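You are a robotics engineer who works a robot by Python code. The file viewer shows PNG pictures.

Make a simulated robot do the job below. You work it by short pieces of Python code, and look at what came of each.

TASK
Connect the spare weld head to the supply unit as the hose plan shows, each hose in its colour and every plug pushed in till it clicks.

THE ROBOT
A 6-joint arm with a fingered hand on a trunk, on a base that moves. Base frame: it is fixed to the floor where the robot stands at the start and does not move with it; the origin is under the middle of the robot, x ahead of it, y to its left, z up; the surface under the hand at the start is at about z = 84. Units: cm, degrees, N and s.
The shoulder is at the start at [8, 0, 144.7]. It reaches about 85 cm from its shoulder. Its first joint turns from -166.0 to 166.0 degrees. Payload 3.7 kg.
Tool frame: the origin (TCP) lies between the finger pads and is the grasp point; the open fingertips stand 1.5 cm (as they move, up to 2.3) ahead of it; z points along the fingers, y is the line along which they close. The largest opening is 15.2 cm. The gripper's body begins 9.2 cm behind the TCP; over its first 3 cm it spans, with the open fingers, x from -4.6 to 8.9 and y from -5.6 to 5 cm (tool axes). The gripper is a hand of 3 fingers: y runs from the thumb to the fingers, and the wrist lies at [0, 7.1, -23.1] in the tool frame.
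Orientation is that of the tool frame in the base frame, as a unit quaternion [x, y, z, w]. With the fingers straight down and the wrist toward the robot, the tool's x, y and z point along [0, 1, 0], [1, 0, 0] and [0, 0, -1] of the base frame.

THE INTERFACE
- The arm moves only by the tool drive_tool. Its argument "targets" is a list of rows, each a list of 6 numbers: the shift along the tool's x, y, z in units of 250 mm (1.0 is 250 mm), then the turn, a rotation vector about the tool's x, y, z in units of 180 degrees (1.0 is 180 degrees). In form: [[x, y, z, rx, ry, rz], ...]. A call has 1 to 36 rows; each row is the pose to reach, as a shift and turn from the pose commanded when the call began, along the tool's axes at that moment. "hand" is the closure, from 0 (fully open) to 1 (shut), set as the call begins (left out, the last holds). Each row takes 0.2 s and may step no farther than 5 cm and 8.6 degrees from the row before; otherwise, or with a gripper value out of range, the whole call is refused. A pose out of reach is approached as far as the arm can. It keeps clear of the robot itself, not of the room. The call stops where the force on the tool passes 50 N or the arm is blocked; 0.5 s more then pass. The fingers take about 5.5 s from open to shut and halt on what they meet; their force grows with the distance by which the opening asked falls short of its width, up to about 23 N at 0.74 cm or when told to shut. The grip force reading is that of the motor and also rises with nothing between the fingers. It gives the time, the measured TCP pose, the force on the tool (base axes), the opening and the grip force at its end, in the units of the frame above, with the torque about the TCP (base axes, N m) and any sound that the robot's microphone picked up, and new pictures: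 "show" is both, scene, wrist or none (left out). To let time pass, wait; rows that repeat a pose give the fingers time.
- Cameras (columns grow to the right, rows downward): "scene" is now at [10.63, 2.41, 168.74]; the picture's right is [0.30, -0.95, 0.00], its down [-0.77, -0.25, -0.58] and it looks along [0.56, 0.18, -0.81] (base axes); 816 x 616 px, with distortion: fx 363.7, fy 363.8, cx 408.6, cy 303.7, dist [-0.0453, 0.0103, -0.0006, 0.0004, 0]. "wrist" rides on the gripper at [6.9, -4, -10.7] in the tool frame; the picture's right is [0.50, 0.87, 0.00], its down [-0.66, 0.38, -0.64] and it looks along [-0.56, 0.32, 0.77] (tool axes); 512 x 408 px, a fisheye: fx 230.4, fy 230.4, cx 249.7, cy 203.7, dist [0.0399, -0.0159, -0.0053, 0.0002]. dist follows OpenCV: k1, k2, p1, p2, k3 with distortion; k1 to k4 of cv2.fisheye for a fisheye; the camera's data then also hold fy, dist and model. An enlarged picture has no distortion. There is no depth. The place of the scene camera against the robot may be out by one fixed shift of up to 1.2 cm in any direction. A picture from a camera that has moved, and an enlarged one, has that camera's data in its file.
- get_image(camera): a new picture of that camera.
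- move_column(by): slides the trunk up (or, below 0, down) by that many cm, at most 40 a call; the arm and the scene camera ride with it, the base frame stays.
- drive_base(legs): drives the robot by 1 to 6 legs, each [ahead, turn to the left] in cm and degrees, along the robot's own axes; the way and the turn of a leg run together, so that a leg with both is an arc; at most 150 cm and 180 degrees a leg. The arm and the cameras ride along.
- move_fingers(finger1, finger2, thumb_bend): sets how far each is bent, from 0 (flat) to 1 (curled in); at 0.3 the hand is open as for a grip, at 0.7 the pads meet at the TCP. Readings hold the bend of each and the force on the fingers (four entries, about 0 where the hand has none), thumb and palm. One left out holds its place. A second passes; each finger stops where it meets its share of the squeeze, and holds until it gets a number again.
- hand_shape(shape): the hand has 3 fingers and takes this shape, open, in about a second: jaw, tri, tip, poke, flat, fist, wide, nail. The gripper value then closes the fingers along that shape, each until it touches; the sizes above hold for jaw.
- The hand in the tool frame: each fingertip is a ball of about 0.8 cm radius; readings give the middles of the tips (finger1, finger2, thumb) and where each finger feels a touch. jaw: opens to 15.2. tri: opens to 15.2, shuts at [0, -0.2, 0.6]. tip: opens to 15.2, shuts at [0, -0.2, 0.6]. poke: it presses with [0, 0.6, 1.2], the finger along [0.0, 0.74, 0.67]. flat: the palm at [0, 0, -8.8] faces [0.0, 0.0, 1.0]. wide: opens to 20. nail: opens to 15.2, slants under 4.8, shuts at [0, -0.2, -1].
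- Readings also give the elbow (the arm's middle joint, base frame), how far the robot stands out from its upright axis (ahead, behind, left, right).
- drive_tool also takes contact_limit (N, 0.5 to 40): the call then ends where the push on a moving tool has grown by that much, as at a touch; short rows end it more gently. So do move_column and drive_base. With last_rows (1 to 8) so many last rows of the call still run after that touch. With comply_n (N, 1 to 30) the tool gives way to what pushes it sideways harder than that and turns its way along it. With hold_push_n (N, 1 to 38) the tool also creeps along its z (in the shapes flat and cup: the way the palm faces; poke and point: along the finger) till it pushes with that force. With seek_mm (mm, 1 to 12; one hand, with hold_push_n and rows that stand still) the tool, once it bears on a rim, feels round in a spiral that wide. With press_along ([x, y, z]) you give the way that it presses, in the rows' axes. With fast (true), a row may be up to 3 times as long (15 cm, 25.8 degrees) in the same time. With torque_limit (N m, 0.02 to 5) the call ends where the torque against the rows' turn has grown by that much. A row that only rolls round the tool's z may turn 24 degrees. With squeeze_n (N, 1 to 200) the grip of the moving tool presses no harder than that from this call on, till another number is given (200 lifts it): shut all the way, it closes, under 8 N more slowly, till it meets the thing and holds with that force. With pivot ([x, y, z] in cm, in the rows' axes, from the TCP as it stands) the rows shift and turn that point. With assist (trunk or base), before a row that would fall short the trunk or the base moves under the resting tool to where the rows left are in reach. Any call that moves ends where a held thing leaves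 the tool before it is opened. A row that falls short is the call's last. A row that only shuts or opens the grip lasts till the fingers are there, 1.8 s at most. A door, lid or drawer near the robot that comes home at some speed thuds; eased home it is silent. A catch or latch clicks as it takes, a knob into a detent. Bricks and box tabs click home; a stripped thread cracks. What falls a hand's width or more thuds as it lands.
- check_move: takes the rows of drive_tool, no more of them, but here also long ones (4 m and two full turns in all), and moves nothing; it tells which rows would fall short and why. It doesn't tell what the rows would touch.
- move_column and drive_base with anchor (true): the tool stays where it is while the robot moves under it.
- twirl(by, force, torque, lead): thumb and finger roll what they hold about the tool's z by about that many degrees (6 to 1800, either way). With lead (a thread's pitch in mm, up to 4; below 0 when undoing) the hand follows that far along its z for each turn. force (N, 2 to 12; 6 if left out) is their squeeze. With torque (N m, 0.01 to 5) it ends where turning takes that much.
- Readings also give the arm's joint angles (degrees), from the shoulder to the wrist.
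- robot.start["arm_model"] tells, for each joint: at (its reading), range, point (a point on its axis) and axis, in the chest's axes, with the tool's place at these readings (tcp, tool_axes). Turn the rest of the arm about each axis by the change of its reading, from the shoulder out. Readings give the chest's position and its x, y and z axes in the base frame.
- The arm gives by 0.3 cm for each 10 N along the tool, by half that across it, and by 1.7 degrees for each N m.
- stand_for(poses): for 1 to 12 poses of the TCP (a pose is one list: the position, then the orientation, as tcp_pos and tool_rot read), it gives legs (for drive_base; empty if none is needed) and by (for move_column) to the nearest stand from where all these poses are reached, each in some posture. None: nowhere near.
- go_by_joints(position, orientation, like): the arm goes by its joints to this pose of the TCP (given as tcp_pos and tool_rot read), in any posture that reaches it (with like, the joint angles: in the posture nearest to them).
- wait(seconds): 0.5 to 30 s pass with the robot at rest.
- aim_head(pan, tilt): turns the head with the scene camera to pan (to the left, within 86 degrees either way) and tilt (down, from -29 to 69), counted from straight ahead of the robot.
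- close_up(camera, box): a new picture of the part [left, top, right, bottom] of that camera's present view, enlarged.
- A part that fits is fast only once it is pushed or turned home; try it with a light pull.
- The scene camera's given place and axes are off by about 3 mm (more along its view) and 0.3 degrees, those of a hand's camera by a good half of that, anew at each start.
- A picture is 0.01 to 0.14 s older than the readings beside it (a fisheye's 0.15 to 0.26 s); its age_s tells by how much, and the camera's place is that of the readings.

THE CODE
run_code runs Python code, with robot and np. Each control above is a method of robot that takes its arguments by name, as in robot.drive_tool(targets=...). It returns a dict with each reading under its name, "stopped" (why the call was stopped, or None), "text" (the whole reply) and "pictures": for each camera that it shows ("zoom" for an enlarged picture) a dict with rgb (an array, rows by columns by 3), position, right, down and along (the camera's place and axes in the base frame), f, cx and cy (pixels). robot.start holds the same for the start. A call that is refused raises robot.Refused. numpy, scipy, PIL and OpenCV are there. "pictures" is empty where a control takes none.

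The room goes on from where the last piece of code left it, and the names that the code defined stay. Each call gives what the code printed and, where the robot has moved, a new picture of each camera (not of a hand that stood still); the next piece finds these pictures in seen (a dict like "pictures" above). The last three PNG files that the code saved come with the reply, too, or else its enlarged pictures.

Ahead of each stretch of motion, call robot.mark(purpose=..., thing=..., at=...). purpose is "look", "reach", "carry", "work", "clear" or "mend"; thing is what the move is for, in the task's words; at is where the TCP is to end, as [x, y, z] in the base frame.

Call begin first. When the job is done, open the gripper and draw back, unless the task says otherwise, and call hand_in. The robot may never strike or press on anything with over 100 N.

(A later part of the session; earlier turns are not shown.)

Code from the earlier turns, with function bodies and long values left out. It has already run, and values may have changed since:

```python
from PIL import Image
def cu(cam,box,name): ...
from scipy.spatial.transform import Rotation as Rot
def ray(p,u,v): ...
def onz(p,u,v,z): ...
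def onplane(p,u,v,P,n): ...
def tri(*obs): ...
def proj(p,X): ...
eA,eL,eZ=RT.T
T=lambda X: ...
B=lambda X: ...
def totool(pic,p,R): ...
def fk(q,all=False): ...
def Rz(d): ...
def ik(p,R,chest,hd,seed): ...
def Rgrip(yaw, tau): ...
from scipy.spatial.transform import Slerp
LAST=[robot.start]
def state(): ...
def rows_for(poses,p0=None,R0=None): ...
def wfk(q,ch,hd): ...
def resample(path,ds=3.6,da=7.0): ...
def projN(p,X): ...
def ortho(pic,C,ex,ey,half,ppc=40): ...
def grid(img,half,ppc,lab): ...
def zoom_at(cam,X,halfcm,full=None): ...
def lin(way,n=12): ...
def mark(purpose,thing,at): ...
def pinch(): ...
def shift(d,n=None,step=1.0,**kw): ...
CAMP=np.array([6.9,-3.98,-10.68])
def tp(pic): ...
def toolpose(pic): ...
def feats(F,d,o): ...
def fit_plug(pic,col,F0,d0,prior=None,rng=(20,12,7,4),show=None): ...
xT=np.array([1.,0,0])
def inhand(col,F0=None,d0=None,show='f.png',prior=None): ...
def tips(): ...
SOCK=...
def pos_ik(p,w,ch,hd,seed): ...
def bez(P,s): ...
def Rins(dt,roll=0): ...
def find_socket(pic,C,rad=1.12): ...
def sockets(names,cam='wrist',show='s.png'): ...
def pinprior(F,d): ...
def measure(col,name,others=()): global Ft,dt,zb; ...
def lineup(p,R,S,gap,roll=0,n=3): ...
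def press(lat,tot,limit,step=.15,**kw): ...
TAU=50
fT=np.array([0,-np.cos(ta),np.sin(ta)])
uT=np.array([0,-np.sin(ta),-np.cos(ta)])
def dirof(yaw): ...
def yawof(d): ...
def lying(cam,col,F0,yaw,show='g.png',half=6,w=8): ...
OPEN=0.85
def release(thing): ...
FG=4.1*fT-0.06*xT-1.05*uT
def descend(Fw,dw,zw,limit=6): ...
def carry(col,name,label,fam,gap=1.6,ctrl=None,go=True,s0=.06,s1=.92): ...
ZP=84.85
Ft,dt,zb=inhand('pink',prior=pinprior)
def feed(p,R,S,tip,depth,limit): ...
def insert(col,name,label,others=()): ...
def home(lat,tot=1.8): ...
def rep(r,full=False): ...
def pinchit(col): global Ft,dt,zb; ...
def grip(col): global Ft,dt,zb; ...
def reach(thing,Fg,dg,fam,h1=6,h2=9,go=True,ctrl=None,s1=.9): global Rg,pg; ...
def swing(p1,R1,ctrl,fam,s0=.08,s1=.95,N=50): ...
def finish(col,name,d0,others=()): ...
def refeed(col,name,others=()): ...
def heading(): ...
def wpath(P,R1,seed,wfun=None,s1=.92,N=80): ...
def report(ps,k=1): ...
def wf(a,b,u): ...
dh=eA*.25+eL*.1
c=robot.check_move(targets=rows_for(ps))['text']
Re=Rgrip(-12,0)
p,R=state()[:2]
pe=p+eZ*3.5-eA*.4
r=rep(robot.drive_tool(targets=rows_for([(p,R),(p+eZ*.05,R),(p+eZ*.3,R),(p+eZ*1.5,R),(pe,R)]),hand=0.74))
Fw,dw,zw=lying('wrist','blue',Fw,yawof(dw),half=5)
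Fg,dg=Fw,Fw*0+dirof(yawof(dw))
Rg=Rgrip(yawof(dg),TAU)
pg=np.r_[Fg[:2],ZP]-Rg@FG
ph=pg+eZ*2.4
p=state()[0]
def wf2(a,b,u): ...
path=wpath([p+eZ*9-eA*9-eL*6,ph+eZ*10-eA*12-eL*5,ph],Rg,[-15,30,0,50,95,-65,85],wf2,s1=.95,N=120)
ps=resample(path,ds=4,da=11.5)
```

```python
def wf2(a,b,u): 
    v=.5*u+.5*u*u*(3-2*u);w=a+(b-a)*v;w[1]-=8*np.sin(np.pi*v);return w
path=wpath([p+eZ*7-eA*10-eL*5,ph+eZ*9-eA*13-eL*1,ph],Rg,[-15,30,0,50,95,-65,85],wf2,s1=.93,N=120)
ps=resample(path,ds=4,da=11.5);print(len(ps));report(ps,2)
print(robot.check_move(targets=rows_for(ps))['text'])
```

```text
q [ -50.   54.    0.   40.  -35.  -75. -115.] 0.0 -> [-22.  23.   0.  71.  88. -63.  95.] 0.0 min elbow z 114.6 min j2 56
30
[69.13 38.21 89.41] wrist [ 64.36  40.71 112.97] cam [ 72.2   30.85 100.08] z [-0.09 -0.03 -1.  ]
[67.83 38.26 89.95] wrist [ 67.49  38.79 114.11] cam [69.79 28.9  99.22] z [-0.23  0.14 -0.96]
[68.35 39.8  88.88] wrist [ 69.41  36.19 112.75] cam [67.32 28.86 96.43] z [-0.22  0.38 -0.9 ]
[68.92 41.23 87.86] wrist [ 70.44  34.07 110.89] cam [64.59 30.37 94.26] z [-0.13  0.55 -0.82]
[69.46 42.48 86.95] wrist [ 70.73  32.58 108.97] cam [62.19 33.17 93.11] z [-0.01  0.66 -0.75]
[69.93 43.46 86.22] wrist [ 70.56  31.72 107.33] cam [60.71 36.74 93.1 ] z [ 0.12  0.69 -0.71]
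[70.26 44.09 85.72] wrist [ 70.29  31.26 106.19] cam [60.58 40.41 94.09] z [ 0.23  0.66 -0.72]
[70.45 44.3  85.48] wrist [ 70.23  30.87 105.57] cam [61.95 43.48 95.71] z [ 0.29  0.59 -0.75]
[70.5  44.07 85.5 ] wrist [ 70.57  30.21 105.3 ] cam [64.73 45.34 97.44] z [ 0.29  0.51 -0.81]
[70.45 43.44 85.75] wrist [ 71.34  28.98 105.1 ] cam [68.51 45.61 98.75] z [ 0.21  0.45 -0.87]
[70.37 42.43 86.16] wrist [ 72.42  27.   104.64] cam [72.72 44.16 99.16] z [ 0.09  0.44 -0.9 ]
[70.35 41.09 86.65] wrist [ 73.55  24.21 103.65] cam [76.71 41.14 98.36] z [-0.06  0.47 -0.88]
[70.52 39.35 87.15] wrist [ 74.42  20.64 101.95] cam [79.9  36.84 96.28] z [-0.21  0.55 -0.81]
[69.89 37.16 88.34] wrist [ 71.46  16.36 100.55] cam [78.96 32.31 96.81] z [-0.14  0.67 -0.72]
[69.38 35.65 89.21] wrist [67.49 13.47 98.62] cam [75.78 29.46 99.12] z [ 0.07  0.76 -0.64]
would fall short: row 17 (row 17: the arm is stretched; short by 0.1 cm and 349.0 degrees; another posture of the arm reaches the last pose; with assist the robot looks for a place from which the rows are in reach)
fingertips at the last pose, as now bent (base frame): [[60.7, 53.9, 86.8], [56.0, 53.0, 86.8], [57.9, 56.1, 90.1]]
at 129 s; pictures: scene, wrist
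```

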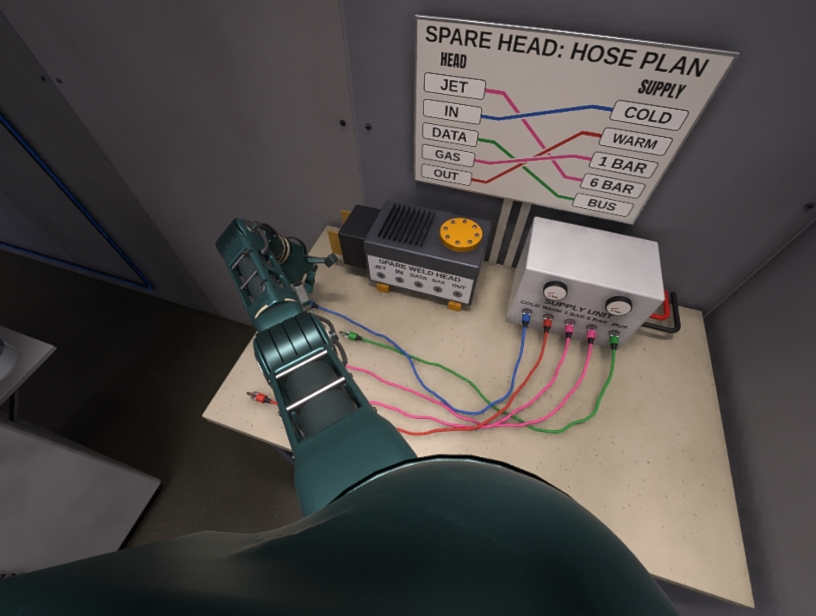

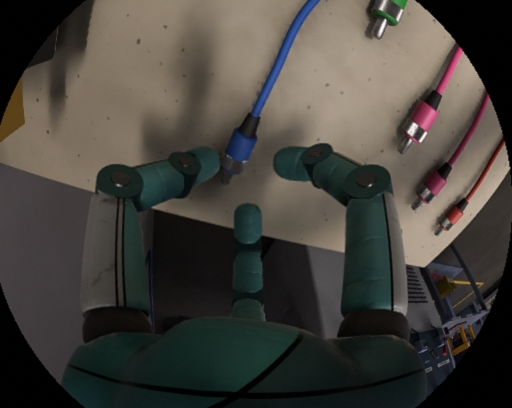

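```python
p,R,q,ch,_=state();hd=heading()
qa,_=ik(p,R,ch,hd,q);pb=ph+eZ*1.2-eA*.8;qb,eb=ik(pb,Rg,ch,hd,[-15,30,0,50,95,-65,85])
bump=np.array([-4,-19,0,36,0,-26,0])
path=[(p,R)]+[wfk(qa+(qb-qa)*v+bump*np.sin(np.pi*v),ch,hd)[:2] for v in np.linspace(0,1,100)[1:]]+lin([(pb,Rg),(ph,Rg)],4)[1:]
ps=resample(path,ds=2.5,da=11);print(len(ps));report(ps)
rows=np.array(rows_for(ps))
for i in range(1,len(rows)):
    v=rows[i,3:];n=np.linalg.norm(v);alt=v*(n-2)/n
    if np.linalg.norm(alt-rows[i-1,3:])<np.linalg.norm(v-rows[i-1,3:]): rows[i,3:]=alt
print(np.linalg.norm(rows[:,3:],axis=1))
print(robot.check_move(targets=rows.tolist())['text'])
```

```text
28
[69.06 39.14 88.27] wrist [ 62.78  39.31 111.61] cam [71.26 30.64 98.29] z [-0.02  0.08 -1.  ]
[67.7  40.17 87.35] wrist [ 62.53  38.18 110.87] cam [69.18 30.25 96.12] z [-0.06  0.2  -0.98]
[66.41 41.11 86.75] wrist [ 62.18  36.95 110.18] cam [66.96 30.09 94.22] z [-0.08  0.33 -0.94]
[65.21 41.91 86.46] wrist [ 61.76  35.64 109.54] cam [64.64 30.11 92.64] z [-0.08  0.44 -0.89]
[64.12 42.53 86.44] wrist [ 61.28  34.24 108.96] cam [62.29 30.3  91.41] z [-0.08  0.55 -0.83]
[63.15 42.95 86.65] wrist [ 60.76  32.78 108.44] cam [59.96 30.62 90.57] z [-0.06  0.64 -0.77]
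[62.31 43.17 87.03] wrist [ 60.23  31.29 107.97] cam [57.73 31.05 90.13] z [-0.03  0.71 -0.7 ]
[61.64 43.18 87.53] wrist [ 59.71  29.79 107.56] cam [55.67 31.54 90.08] z [ 0.01  0.77 -0.64]
[61.14 43.01 88.08] wrist [ 59.24  28.32 107.17] cam [53.86 32.09 90.4 ] z [ 0.06  0.81 -0.58]
[60.83 42.71 88.63] wrist [ 58.87  26.91 106.81] cam [52.38 32.68 91.03] z [ 0.12  0.84 -0.53]
[60.72 42.29 89.13] wrist [ 58.62  25.59 106.46] cam [51.29 33.29 91.92] z [ 0.17  0.86 -0.49]
[60.8  41.81 89.52] wrist [ 58.51  24.38 106.11] cam [50.65 33.91 92.99] z [ 0.23  0.86 -0.46]
[61.07 41.29 89.8 ] wrist [ 58.56  23.29 105.73] cam [50.47 34.52 94.19] z [ 0.28  0.85 -0.44]
[61.5  40.75 89.94] wrist [ 58.77  22.32 105.32] cam [50.77 35.08 95.43] z [ 0.33  0.83 -0.44]
[62.05 40.22 89.95] wrist [ 59.13  21.45 104.89] cam [51.53 35.57 96.67] z [ 0.37  0.81 -0.45]
[62.68 39.71 89.85] wrist [ 59.62  20.67 104.42] cam [52.71 35.95 97.84] z [ 0.39  0.79 -0.47]
[63.37 39.21 89.66] wrist [ 60.23  19.96 103.93] cam [54.26 36.2  98.9 ] z [ 0.41  0.76 -0.5 ]
[64.08 38.73 89.41] wrist [ 60.93  19.3  103.42] cam [56.14 36.29 99.82] z [ 0.42  0.73 -0.54]
[64.79 38.29 89.14] wrist [ 61.7   18.66 102.9 ] cam [ 58.27  36.2  100.56] z [ 0.41  0.71 -0.57]
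[65.49 37.87 88.87] wrist [ 62.51  18.04 102.36] cam [ 60.59  35.91 101.11] z [ 0.39  0.69 -0.61]
[66.15 37.49 88.65] wrist [ 63.35  17.42 101.82] cam [ 63.03  35.43 101.44] z [ 0.36  0.68 -0.64]
[66.8  37.13 88.5 ] wrist [ 64.21  16.79 101.29] cam [ 65.53  34.76 101.55] z [ 0.31  0.68 -0.66]
[67.43 36.81 88.46] wrist [ 65.07  16.15 100.76] cam [ 68.03  33.91 101.44] z [ 0.27  0.68 -0.68]
[68.06 36.52 88.54] wrist [ 65.91  15.48 100.24] cam [ 70.47  32.89 101.13] z [ 0.21  0.69 -0.69]
[68.71 36.23 88.77] wrist [66.72 14.79 99.73] cam [ 72.79  31.73 100.62] z [ 0.16  0.71 -0.68]
[69.4  35.95 89.15] wrist [67.51 14.06 99.23] cam [74.96 30.45 99.94] z [ 0.1   0.74 -0.66]
[70.15 35.75 89.11] wrist [68.26 13.57 98.52] cam [76.55 29.56 99.03] z [ 0.07  0.76 -0.64]
[70.69 35.75 88.3 ] wrist [68.8  13.57 97.71] cam [77.09 29.56 98.21] z [ 0.07  0.76 -0.64]
[0.03 0.09 0.15 0.21 0.27 0.33 0.39 0.45 0.51 0.57 0.62 0.68 0.74 0.79 0.85 0.9  0.96 1.01 1.06 1.11 1.16 1.21 1.26 1.3  1.35 1.39 1.41 1.41]
every row is in reach
fingertips at the last pose, as now bent (base frame): [[60.7, 53.9, 86.8], [56.0, 53.0, 86.8], [57.9, 56.1, 90.1]]
at 129 s; pictures: scene, wrist
```

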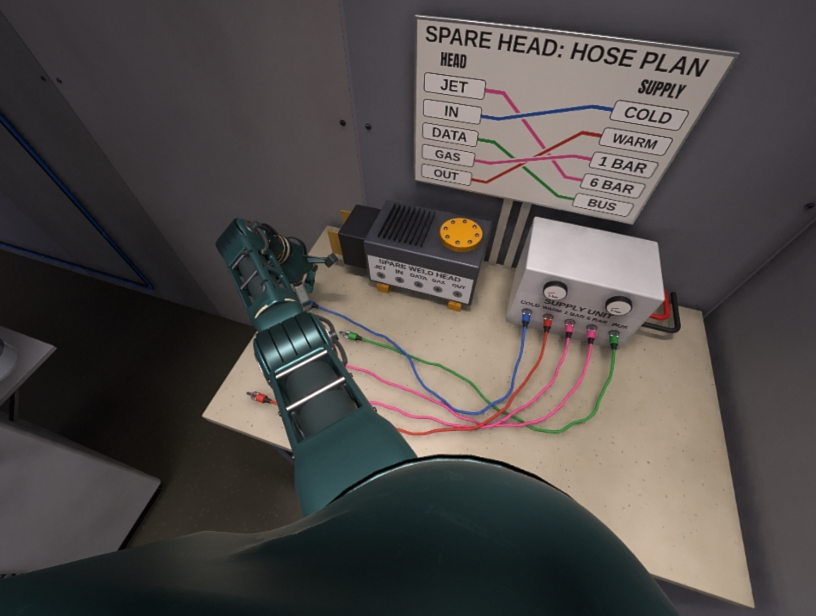

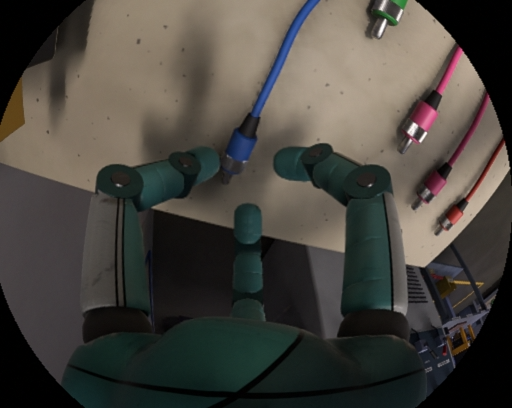

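```python
bump=np.array([-4,-19,0,36,0,-38,0])
Pc=[p,p+eZ*8-eA*12-eL*3,ph+eZ*7-eA*11-eL*2,pb]
path=[(p,R)]+[(bez(Pc,v),wfk(qa+(qb-qa)*v+bump*np.sin(np.pi*v),ch,hd)[1]) for v in np.linspace(0,1,100)[1:]]+lin([(pb,Rg),(ph,Rg)],4)[1:]
ps=resample(path,ds=2.5,da=8.4);print(len(ps));report(ps,4)
qq=qa;E=[]
for x,Rx in ps: qq,e=ik(x,Rx,ch,hd,qq);E.append((e,qq[5]))
print(np.round(qq),max(e for e,_ in E),min(j for _,j in E))
rows=np.array(rows_for(ps))
for i in range(1,len(rows)):
    v=rows[i,3:];n=np.linalg.norm(v);alt=v*(n-2)/n
    if np.linalg.norm(alt-rows[i-1,3:])<np.linalg.norm(v-rows[i-1,3:]): rows[i,3:]=alt
c=robot.check_move(targets=rows.tolist())['text'];print(c)
if c.startswith('every') and max(T(x+Rx@CAMP)[0] for x,Rx in ps)<77.5 and min((x+Rx@CAMP)[2] for x,Rx in ps)>91:
    mark('reach','blue hose, left plug',pg)
    r=rep(robot.drive_tool(targets=rows.tolist(),hand=OPEN));print('out of reach' in r['text'],r['joint angles'])
    if 'out of reach' not in r['text']: Fw,dw,zw=lying('wrist','blue',Fg,yawof(dg),half=5)
```

```text
35
[69.31 38.42 89.27] wrist [ 63.01  39.06 112.59] cam [71.6  30.18 99.48] z [-0.02  0.05 -1.  ]
[65.87 37.46 91.55] wrist [ 63.53  32.7  115.12] cam [65.45 26.09 98.47] z [-0.12  0.39 -0.91]
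[63.23 36.52 93.28] wrist [ 63.4   26.78 115.39] cam [58.85 24.89 98.06] z [-0.1   0.64 -0.76]
[61.73 35.69 94.25] wrist [ 62.94  22.17 114.25] cam [53.82 26.2  99.24] z [ 0.02  0.77 -0.63]
[61.68 35.13 94.3 ] wrist [ 62.75  19.   112.26] cam [ 52.3   28.98 101.5 ] z [ 0.17  0.79 -0.58]
[62.81 34.92 93.63] wrist [ 63.22  16.95 109.79] cam [ 54.86  31.77 103.85] z [ 0.27  0.75 -0.6 ]
[64.63 34.97 92.54] wrist [ 64.41  15.61 107.01] cam [ 60.71  33.15 105.15] z [ 0.28  0.7  -0.66]
[66.87 35.23 91.23] wrist [ 66.09  14.57 103.75] cam [ 68.19  32.46 104.2 ] z [ 0.2   0.69 -0.7 ]
[69.44 35.66 89.76] wrist [67.77 13.69 99.68] cam [ 75.28  30.05 100.34] z [ 0.08  0.75 -0.66]
[-21.  29.   0.  58.  92. -64.  86.] 2.5738417273411582 -114.99999999999999
would fall short: row 10, 11, 12, 13, 14, 15, 16, 17, 18, 19, 20, 21, 22, 23, 24, 25 (row 10: joint 5 at its end (1 is at the shoulder); short by 0.3 cm and 2.0 degrees; another posture of the arm reaches the last pose; with assist the robot looks for a place from which the rows are in reach)
fingertips at the last pose, as now bent (base frame): [[60.7, 53.9, 86.8], [56.0, 53.0, 86.8], [57.9, 56.1, 90.1]]
at 129 s; pictures: scene, wrist
```

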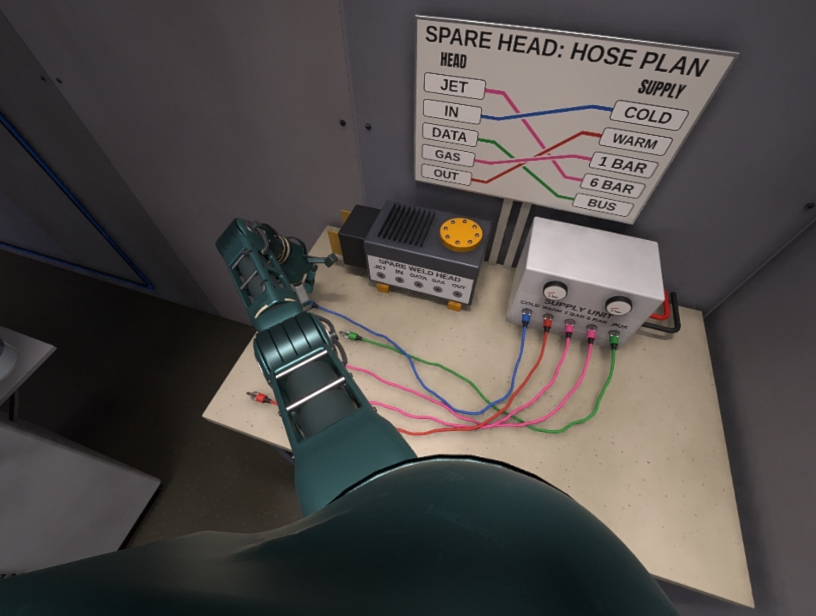

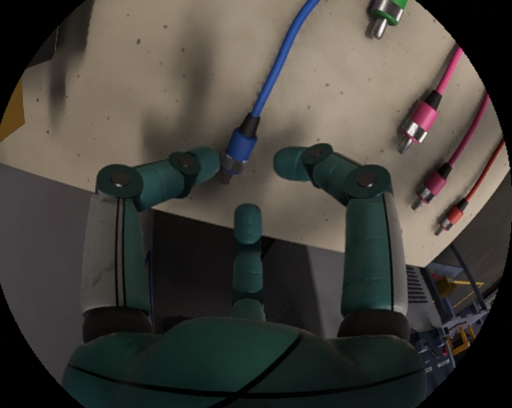

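```python
bump=np.array([-4,-19,0,36,0,-28,0])
Pc=[p,p+eZ*6-eA*10-eL*1,ph+eZ*5.5-eA*9+eL*1,pb]
path=[(p,R)]+[(bez(Pc,v),wfk(qa+(qb-qa)*v+bump*np.sin(np.pi*v),ch,hd)[1]) for v in np.linspace(0,1,100)[1:]]+lin([(pb,Rg),(ph,Rg)],4)[1:]
ps=resample(path,ds=2.5,da=8.45);print(len(ps));report(ps,4)
rows=np.array(rows_for(ps))
for i in range(1,len(rows)):
    v=rows[i,3:];n=np.linalg.norm(v);alt=v*(n-2)/n
    if np.linalg.norm(alt-rows[i-1,3:])<np.linalg.norm(v-rows[i-1,3:]): rows[i,3:]=alt
c=robot.check_move(targets=rows.tolist())['text'];print(c)
if c.startswith('every') and max(T(x+Rx@CAMP)[0] for x,Rx in ps)<77.5 and min((x+Rx@CAMP)[2] for x,Rx in ps)>91:
    mark('reach','blue hose, left plug',pg)
    r=rep(robot.drive_tool(targets=rows.tolist(),hand=OPEN));print('out of reach' in r['text'],r['joint angles'])
    if 'out of reach' not in r['text']: Fw,dw,zw=lying('wrist','blue',Fg,yawof(dg),half=5)
```

```text
36
[69.39 38.51 89.18] wrist [ 62.98  38.99 112.48] cam [71.67 30.22 99.36] z [-0.02  0.06 -1.  ]
[66.55 38.18 90.89] wrist [ 63.23  32.3  114.1 ] cam [66.07 26.49 97.28] z [-0.09  0.43 -0.9 ]
[64.43 37.83 92.17] wrist [ 62.7   26.34 113.36] cam [59.9  25.77 95.57] z [-0.04  0.7  -0.71]
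[63.23 37.46 92.91] wrist [ 61.78  22.   111.43] cam [54.84 27.51 95.75] z [ 0.1   0.83 -0.54]
[63.08 37.1  93.06] wrist [ 61.14  19.36 109.35] cam [52.64 30.45 97.99] z [ 0.27  0.84 -0.47]
[63.82 36.75 92.69] wrist [ 61.35  17.87 107.57] cam [ 54.23  33.15 101.2 ] z [ 0.38  0.78 -0.5 ]
[65.17 36.44 91.99] wrist [ 62.61  16.84 105.89] cam [ 59.28  34.42 103.76] z [ 0.38  0.71 -0.59]
[66.92 36.15 91.06] wrist [ 64.73  15.71 103.77] cam [ 66.41  33.64 104.14] z [ 0.29  0.68 -0.68]
[68.97 35.87 89.99] wrist [ 67.12  14.24 100.61] cam [ 73.7   31.   101.45] z [ 0.13  0.72 -0.68]
every row is in reach
fingertips at the last pose, as now bent (base frame): [[60.7, 53.9, 86.8], [56.0, 53.0, 86.8], [57.9, 56.1, 90.1]]
t 136.6 stop  tcpT [70.89 35.65 88.16] F [-0.56 -0.88 -0.1 ] ff [0.1, 0.0, 0.1, 0.0, 0.1, 0.0] heard None
False [-21.0, 28.5, 0.0, 58.3, 91.6, -64.0, 86.6]
wrist blue F [71.43 39.61 84.82] yaw 85.7 pitch -0.3 {'n': 47, 'inl': 38, 'med': 0.4}
at 137 s; pictures: scene, wrist, g.png
```

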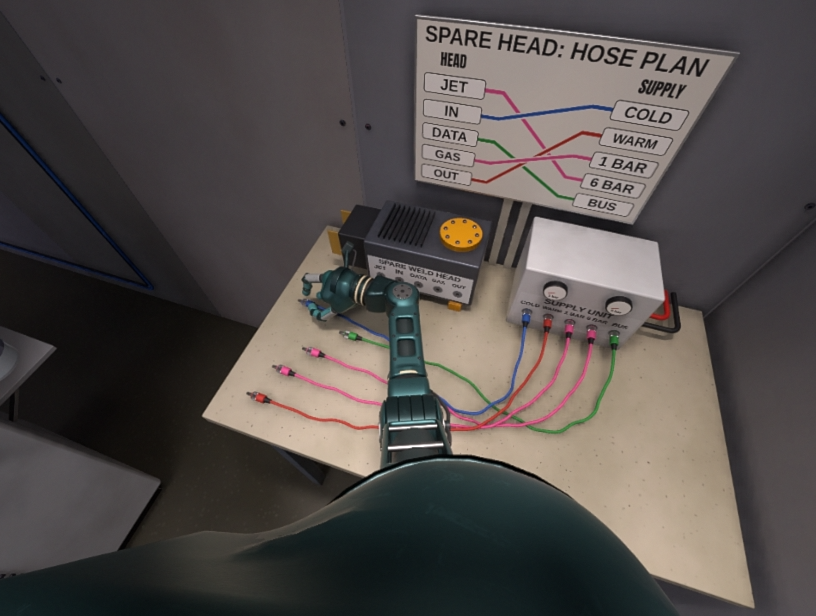

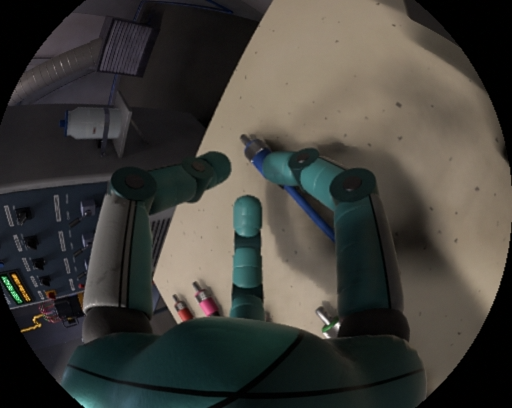

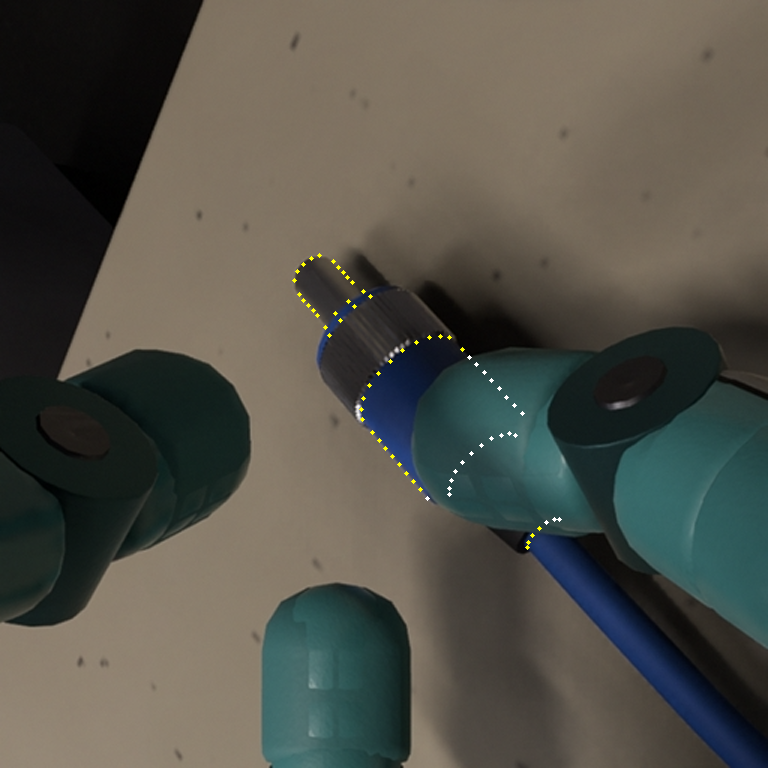

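```python
FG=4.2*fT-0.06*xT-1.0*uT
for i,n in enumerate(['OUT','GAS','DATA','IN','JET']): SOCK[n]=np.array([80.4,4.3+4.62*i,90.1])
ok=grip('blue');print(ok)
if ok: carry('blue','IN','IN',1,ctrl=lambda p,p1:[p+eZ*8-eA*2,p1-eA*7+eZ*3+eL*3],go=False)
```

```text
t 138.3 stop  tcpT [71.29 35.52 85.92] F [-0.88  1.29  7.  ] ff [2.7, 3.6, 0.0, 0.1, 0.0, 0.0] heard None
tips [array([-0.11,  1.55, -1.06]), array([-0.15, -1.62, -1.1 ]), array([1.78, 0.03, 1.17])]
in hand F [ 4.17 -0.41 -1.13] yaw -0.5 pitch -0.8 {'n': 61, 'inl': 50, 'med': 0.48}
OFF
False
at 138 s; pictures: scene, wrist, f.png
```

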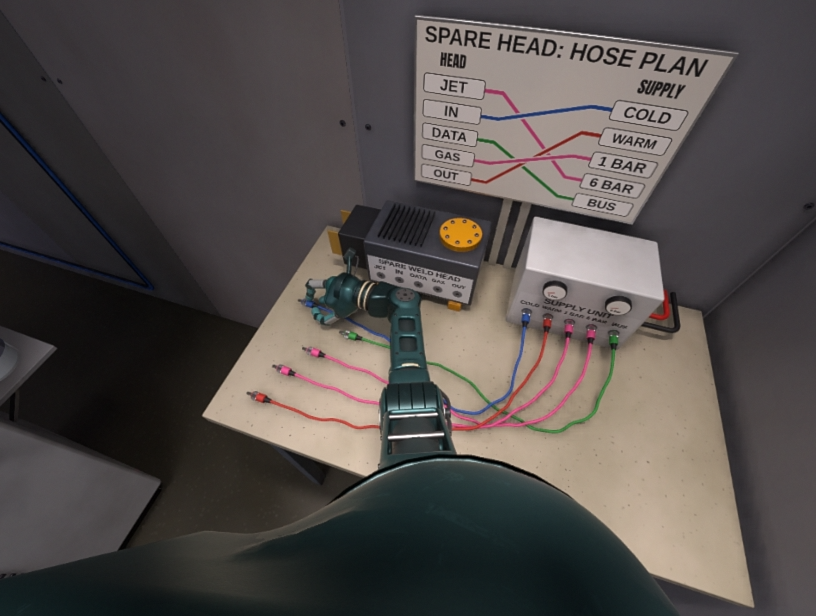

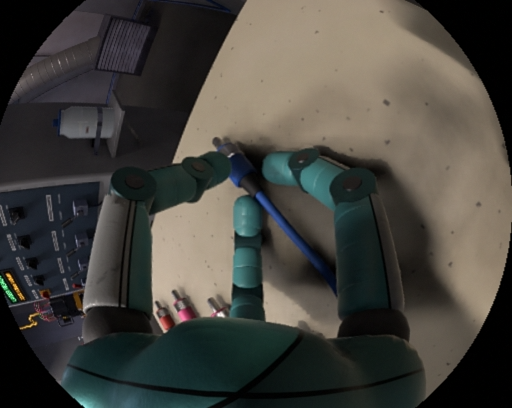

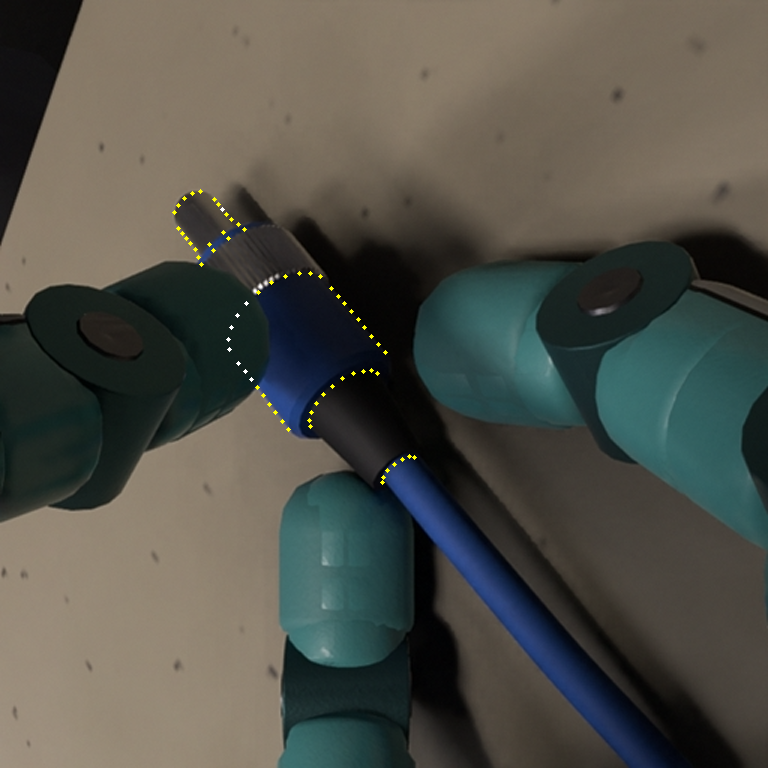

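```python
ok=pinchit('blue');print(ok,LAST[0].get('touch'))
if ok: carry('blue','IN','IN',1,ctrl=lambda p,p1:[p+eZ*8-eA*2,p1-eA*7+eZ*3+eL*3],go=False)
```

```text
t 139.2 stop  tcpT [71.2  35.58 85.7 ] F [-0.52 -0.37  1.1 ] ff [4.1, 4.1, 0.0, 0.0, 0.0, 0.0] heard None
tips [array([-0.07,  1.1 , -0.72]), array([-0.09, -1.16, -0.77]), array([ 1.48, -0.1 ,  0.95])]
t 140.1 stop  tcpT [71.21 35.65 85.51] F [0.3  0.33 0.2 ] ff [8.9, 8.8, 0.0, 0.1, 0.1, 0.0] heard None
tips [array([-0.12,  0.94, -0.67]), array([-0.16, -0.95, -0.67]), array([ 1.48, -0.1 ,  0.95])]
in hand F [ 4.27  0.   -0.75] yaw 0.4 pitch -1.0 {'n': 53, 'inl': 41, 'med': 0.55}
True [[0.41, 0.64, 0.56], [-0.39, 0.58, 0.48], None]
q [-21.  30.   0.  53.  93. -65.  82.] 0.0 -> [-44.   3.   0. 102. 104.  45.  70.] 0.0 min elbow z 96.8 min j2 -4
would fall short: row 12 (row 12: the arm can't take that pose from this posture; short by 0.5 cm and 2.0 degrees; another posture of the arm reaches the last pose; with assist the robot looks for a place from which the rows are in reach)
[70.88 35.53 86.72] wrist [69.1  13.35 96.15] cam [77.31 29.38 96.64] z [ 0.06  0.76 -0.64]
[70.56 35.21 87.75] wrist [67.11 12.96 96.51] cam [76.02 28.55 97.92] z [ 0.14  0.77 -0.62]
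[70.26 34.72 88.66] wrist [64.81 12.58 96.67] cam [74.67 27.49 98.95] z [ 0.23  0.77 -0.59]
[69.96 34.07 89.46] wrist [62.46 12.28 96.75] cam [73.36 26.31 99.74] z [ 0.31  0.76 -0.56]
[69.68 33.3  90.15] wrist [60.18 12.1  96.79] cam [ 72.15  25.09 100.34] z [ 0.39  0.75 -0.54]
[69.44 32.45 90.73] wrist [58.   12.05 96.83] cam [ 71.02  23.86 100.8 ] z [ 0.46  0.72 -0.52]
[69.23 31.51 91.22] wrist [55.98 12.12 96.9 ] cam [ 69.97  22.65 101.14] z [ 0.53  0.68 -0.51]
[69.06 30.51 91.62] wrist [54.12 12.3  97.02] cam [ 69.    21.46 101.4 ] z [ 0.59  0.64 -0.5 ]
[68.93 29.46 91.95] wrist [52.45 12.59 97.19] cam [ 68.12  20.31 101.59] z [ 0.64  0.59 -0.49]
[68.85 28.37 92.2 ] wrist [50.98 12.96 97.42] cam [ 67.33  19.19 101.73] z [ 0.68  0.54 -0.49]
[68.83 27.25 92.38] wrist [49.73 13.43 97.7 ] cam [ 66.63  18.11 101.83] z [ 0.72  0.48 -0.5 ]
[68.87 26.1  92.49] wrist [48.72 13.97 98.03] cam [ 66.04  17.09 101.89] z [ 0.75  0.42 -0.5 ]
[68.99 24.96 92.53] wrist [47.96 14.58 98.4 ] cam [ 65.57  16.12 101.9 ] z [ 0.78  0.36 -0.52]
[69.18 23.82 92.51] wrist [47.48 15.26 98.79] cam [ 65.23  15.21 101.88] z [ 0.79  0.3  -0.53]
[69.48 22.7  92.42] wrist [47.27 15.99 99.2 ] cam [ 65.03  14.38 101.82] z [ 0.8   0.23 -0.55]
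[69.89 21.6  92.25] wrist [47.39 16.79 99.61] cam [ 65.    13.61 101.72] z [ 0.8   0.17 -0.57]
[70.47 20.53 92.  ] wrist [ 47.85  17.62 100.  ] cam [ 65.18  12.93 101.58] z [ 0.8   0.1  -0.59]
[71.27 19.49 91.63] wrist [ 48.75  18.5  100.34] cam [ 65.65  12.34 101.36] z [ 0.78  0.03 -0.62]
[72.46 18.52 91.1 ] wrist [ 50.05  18.36 100.13] cam [ 66.72  11.58 100.92] z [ 0.78  0.01 -0.63]
[73.22 18.13 90.77] wrist [50.8  17.96 99.8 ] cam [ 67.48  11.19 100.59] z [ 0.78  0.01 -0.63]
would fall short: row 12 (row 12: the arm can't take that pose from this posture; short by 0.5 cm and 2.0 degrees; another posture of the arm reaches the last pose; with assist the robot looks for a place from which the rows are in reach)
fingertips at the last pose, as now bent (base frame): [[65.6, 36.6, 90.3], [65.0, 38.5, 90.3], [66.9, 38.1, 92.0]]
at 140 s; pictures: scene, wrist, f.png
```

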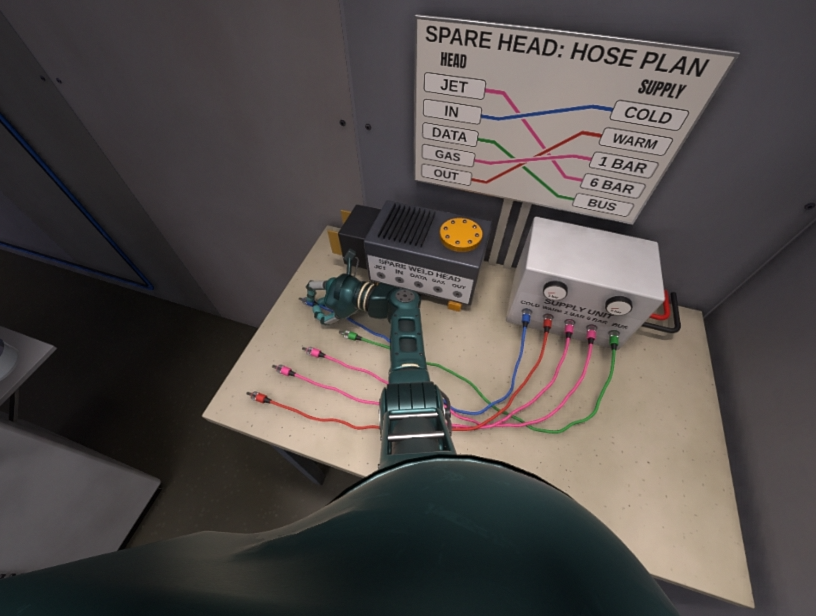

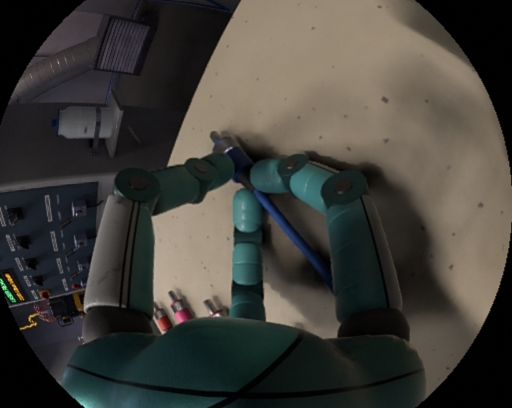

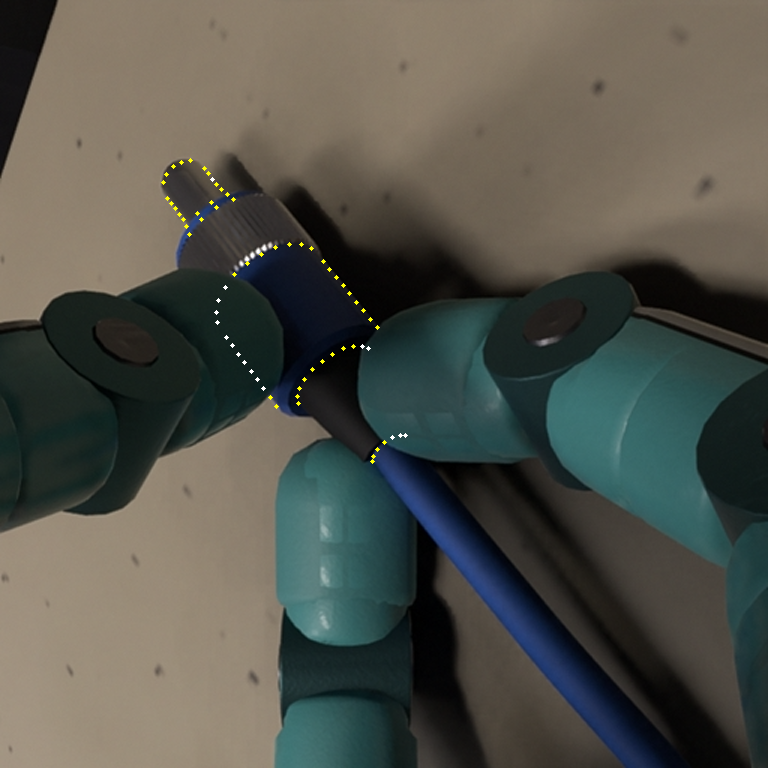

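```python
FAX=np.array([0,-.6427,.7661])
def minbend(ps):
    p,R,q,ch,_=state();sh=ch+Rz(heading())@np.array([7.99,0,0]);out=[]
    for x,Rx in ps:
        w=x+Rx@[0,7.07,-23.05];v=w-sh;D=np.linalg.norm(v);a=np.arccos(np.clip((26.402**2+D*D-34.319**2)/(2*26.402*D),-1,1))
        el=np.arcsin(v[2]/D)+a+np.radians(7.63);h=v[:2]/np.linalg.norm(v[:2]);f=np.r_[h*np.cos(el),np.sin(el)]
        out.append(np.degrees(np.arccos(np.clip(f@(Rx@FAX),-1,1))))
    return min(out)
def best_rows(path,ds,da):
    c=sorted([resample(path,ds*k,da*k) for k in np.arange(.88,1.17,.04)],key=lambda ps:-minbend(ps))
    for ps in c[:4]:
        t=robot.check_move(targets=rows_for(ps))['text']
        if t.startswith('every'): print('rows',len(ps),'min bend %.1f'%minbend(ps));return ps
    print(t);report(ps,2)
def carry(col,name,label,fam,gap=1.4,ctrl=None,s0=.06,s1=.92):
    R1=Rins(dt);p1=B(SOCK[name])-eA*gap-R1@(Ft+1.3*dt)-eZ*.2;p=state()[0]
    ps=best_rows(swing(p1,R1,ctrl(p,p1),fam,s0=s0,s1=s1),2.4,5.7)
    if not ps: return None
    mark('carry',f'{col} hose plug to {label}',p1);r=rep(robot.drive_tool(targets=rows_for(ps)));print(r['joint angles'])
    if 'out of reach' in r['text'] or r['stopped']: print(r['text']);return None
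    return r
def reach(thing,Fg,dg,fam,ctrl,s1=.9,hv=2.4):
    global Rg,pg
    Rg=Rgrip(yawof(dg),TAU);pg=np.r_[Fg[:2],ZP]-Rg@FG;p,R=state()[:2];ph=pg+eZ*hv
    ps=best_rows(swing(ph,Rg,ctrl(p,ph),fam,s0=.04,s1=s1),3.6,7)
    if not ps: return None
    mark('reach',thing,pg);r=rep(robot.drive_tool(targets=rows_for(ps),hand=OPEN));print(r['joint angles'])
    if 'out of reach' in r['text'] or r['stopped']: print(r['text']);return None
    return r
if carry('blue','IN','IN',1,ctrl=lambda p,p1:[p+eZ*7-eA*2-eL*3,p1-eA*5+eZ*3+eL*1],s0=.1):
    p,R,S,tip=measure('blue','IN',['DATA','GAS'])
```

```text
q [-20.  28.   0.  57.  92. -66.  85.] 0.0 -> [-42.   3.   0. 101. 104.  43.  70.] 0.0 min elbow z 96.8 min j2 -4
rows 17 min bend 3.2
t 144.1 stop  tcpT [73.17 18.2  90.85] F [-0.15  1.29  0.  ] ff [8.7, 8.9, 0.0, 0.0, 0.0, 0.0] heard None
[-40.2, 3.5, 0.0, 99.9, 103.8, 40.8, 70.9]
in hand F [ 4.26  0.02 -0.57] yaw 0.7 pitch 1.5 {'n': 51, 'inl': 37, 'med': 0.62}
wrist IN [80.4  17.52 90.37] r 1.060 q 1.00
wrist DATA [80.4  13.15 90.36] r 1.063 q 1.00
wrist GAS [80.4   9.   90.14] r 1.083 q 0.33
socket [80.96 17.8  89.92] tip [78.96 18.07 90.52] to go [ 2.   -0.27 -0.6 ] dir [57.23  0.1   2.74]
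at 144 s; pictures: scene, wrist, f.png, s.png
```

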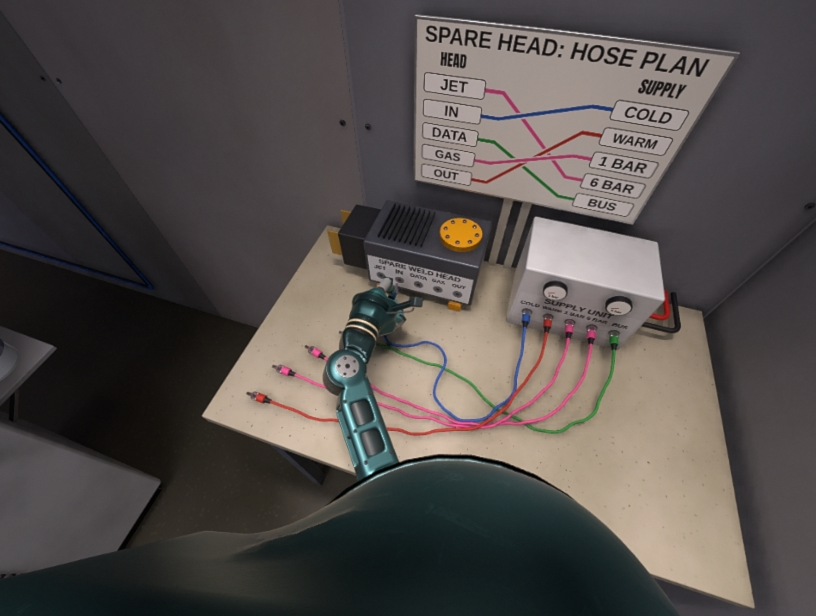

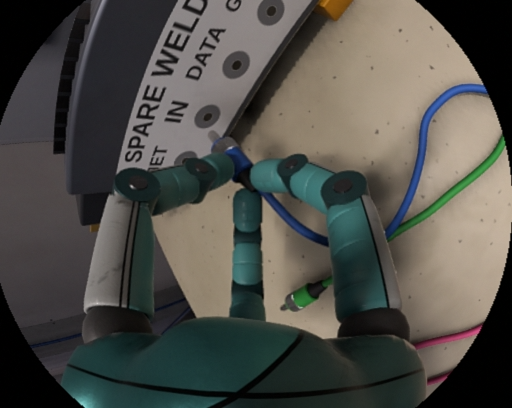

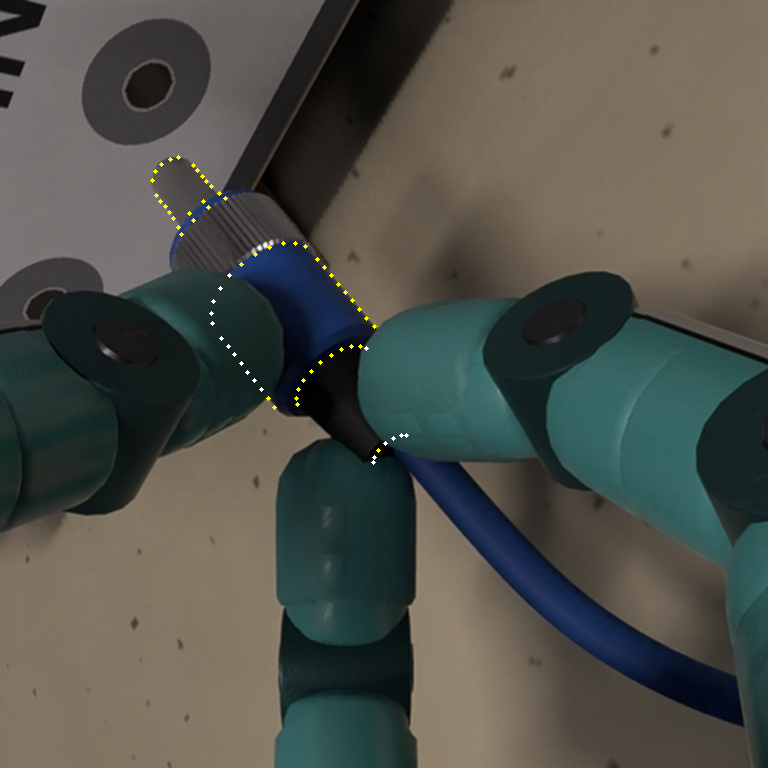

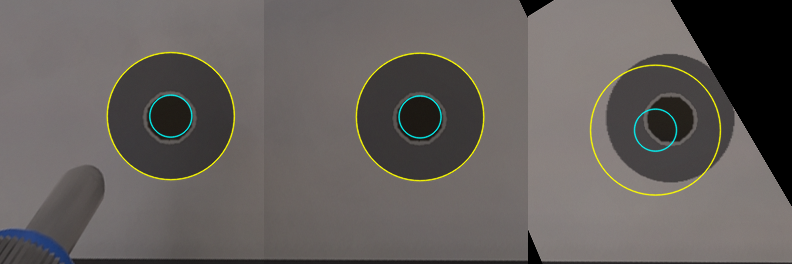

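```python
for i,n in enumerate(['OUT','GAS','DATA','IN','JET']): SOCK[n]=np.array([80.95,3.95+4.62*i,89.95])
def insert(col,name,label,others=()):
    p,R,S,tip=measure(col,name,others);e=T(S-tip)
    mark('work',f'{col} hose plug into {label}',S-R@Ft)
    if np.hypot(e[1],e[2])>.3:
        rep(robot.drive_tool(targets=rows_for(lineup(p,R,S,.6,n=4),p,R),contact_limit=4))
        p,R,S,tip=measure(col,name,others)
    d0=dt.copy();feed(p,R,S,tip,.7,4)
    return finish(col,name,d0,others)
r=insert('blue','IN','IN',['DATA'])
```

```text
in hand F [ 4.26  0.02 -0.57] yaw 0.7 pitch 1.3 {'n': 51, 'inl': 37, 'med': 0.63}
wrist IN [80.95 17.8  89.92] r 1.108 q 1.00
wrist DATA [80.95 13.24 89.91] r 1.110 q 1.00
socket [81.02 17.84 89.86] tip [78.96 18.08 90.51] to go [ 2.07 -0.24 -0.66] dir [57.24  0.14  2.63]
t 145.4 stop  tcpT [74.91 17.83 90.49] F [ 1.02  0.64 -1.  ] ff [8.7, 8.8, 0.0, 0.1, 0.0, 0.0] heard None
in hand F [ 4.26  0.03 -0.57] yaw 0.9 pitch 1.4 {'n': 54, 'inl': 47, 'med': 0.47}
wrist IN [80.95 18.34 89.82] r 1.148 q 0.90
wrist DATA [80.95 13.61 89.78] r 1.153 q 1.00
socket [80.6  18.11 90.15] tip [80.52 17.86 89.87] to go [0.08 0.26 0.28] dir [57.3  -0.19  0.05]
t 146.7 stop  tcpT [75.43 18.21 90.78] F [-3.37 -0.49 -0.4 ] ff [9.1, 9.1, 0.1, 0.1, 0.0, 0.0] heard None
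in hand F [ 4.26  0.01 -0.62] yaw 0.5 pitch 0.2 {'n': 54, 'inl': 39, 'med': 0.4}
wrist IN [80.95 18.31 89.75] r 1.152 q 0.84
wrist DATA [80.95 13.57 89.72] r 1.157 q 1.00
socket [80.58 18.07 90.13] tip [80.92 18.19 89.94] to go [-0.34 -0.12  0.19] dir [57.29  0.15 -1.21]
t 149.0 stop  tcpT [76.63 18.13 90.63] F [-18.48  -0.94   0.  ] ff [12.1, 10.5, 0.0, 0.0, 0.0, 0.1] heard snap
HEARD snap push -18.5
t 150.4 stop  tcpT [76.43 18.14 90.65] F [2.01 0.47 1.9 ] ff [8.8, 9.1, 0.0, 0.0, 0.0, 0.0] heard None
PULL [2.62 0.14 1.69]
in hand F [ 4.28  0.03 -0.53] yaw 0.7 pitch 2.2 {'n': 39, 'inl': 36, 'med': 0.5}
wrist IN [80.95 18.39 89.68] r 1.164 q 0.61
wrist DATA [80.95 13.62 89.66] r 1.159 q 1.00
socket [80.56 18.11 90.12] tip [82.03 18.19 90.  ] to go [-1.47 -0.08  0.12] dir [57.29 -0.08  0.87]
at 150 s; pictures: scene, wrist, f.png, s.png
```

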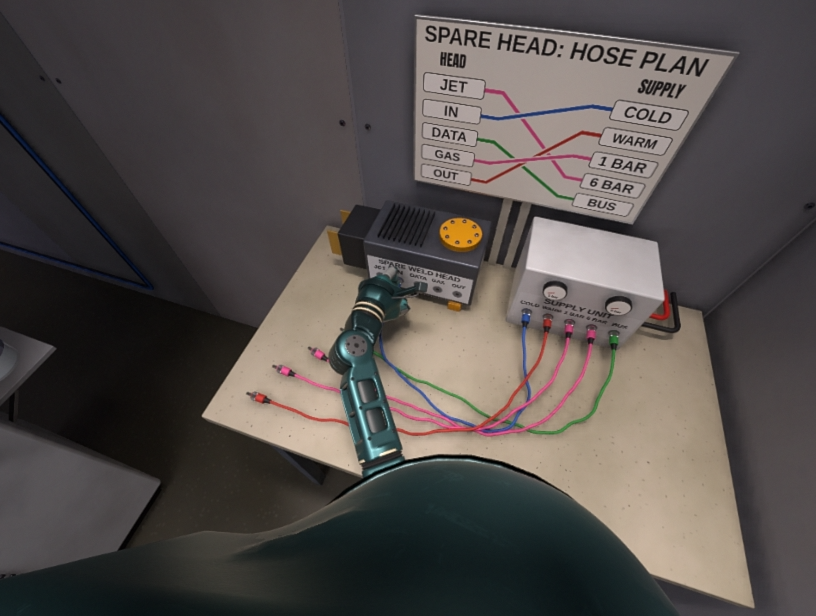

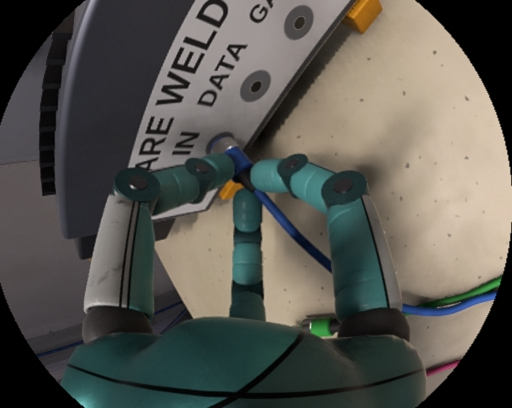

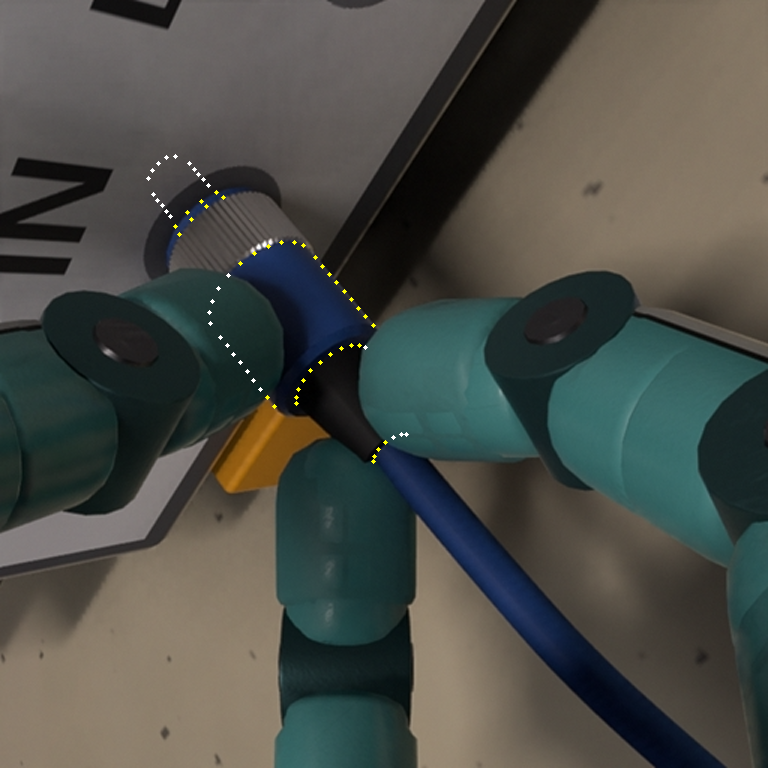

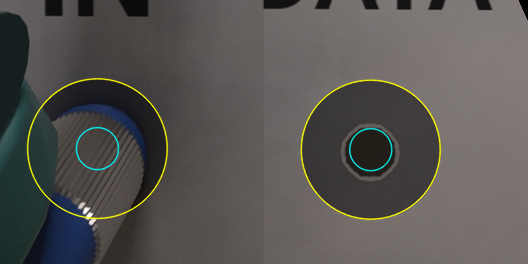

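```python
for i,n in enumerate(['OUT','GAS','DATA','IN','JET']): SOCK[n]=np.array([80.5+.025*i,4.25+4.615*i,90.13])
_res=resample
def resample(path,ds=3.6,da=7.0):
    ps=_res(path,ds,da);(a,Ra),(b,Rb)=(ps[-2] if len(ps)>1 else path[0]),ps[-1]
    return ps[:-1]+[(a+(b-a)*.93,Slerp([0,1],Rot.from_matrix([Ra,Rb]))(.93).as_matrix()),ps[-1]]
release('blue hose plug in IN')
W=robot.get_image(camera='wrist')['pictures']['wrist']
zg=cu('wrist',[250,240,420,380],'zg')
Image.fromarray(grid(ortho(zg,B([65,22,ZP]),-eL,-eA,9,45),9,45,'centre 65,22 right=-L down=-A')).save('o.png')
```

```text
t 151.8 stop  tcpT [75.56 18.09 93.25] F [0.44 1.54 0.4 ] ff [0.0, 0.1, 0.1, 0.1, 0.0, 0.1] heard None
at 152 s; pictures: scene, wrist, zg.png, o.png
```

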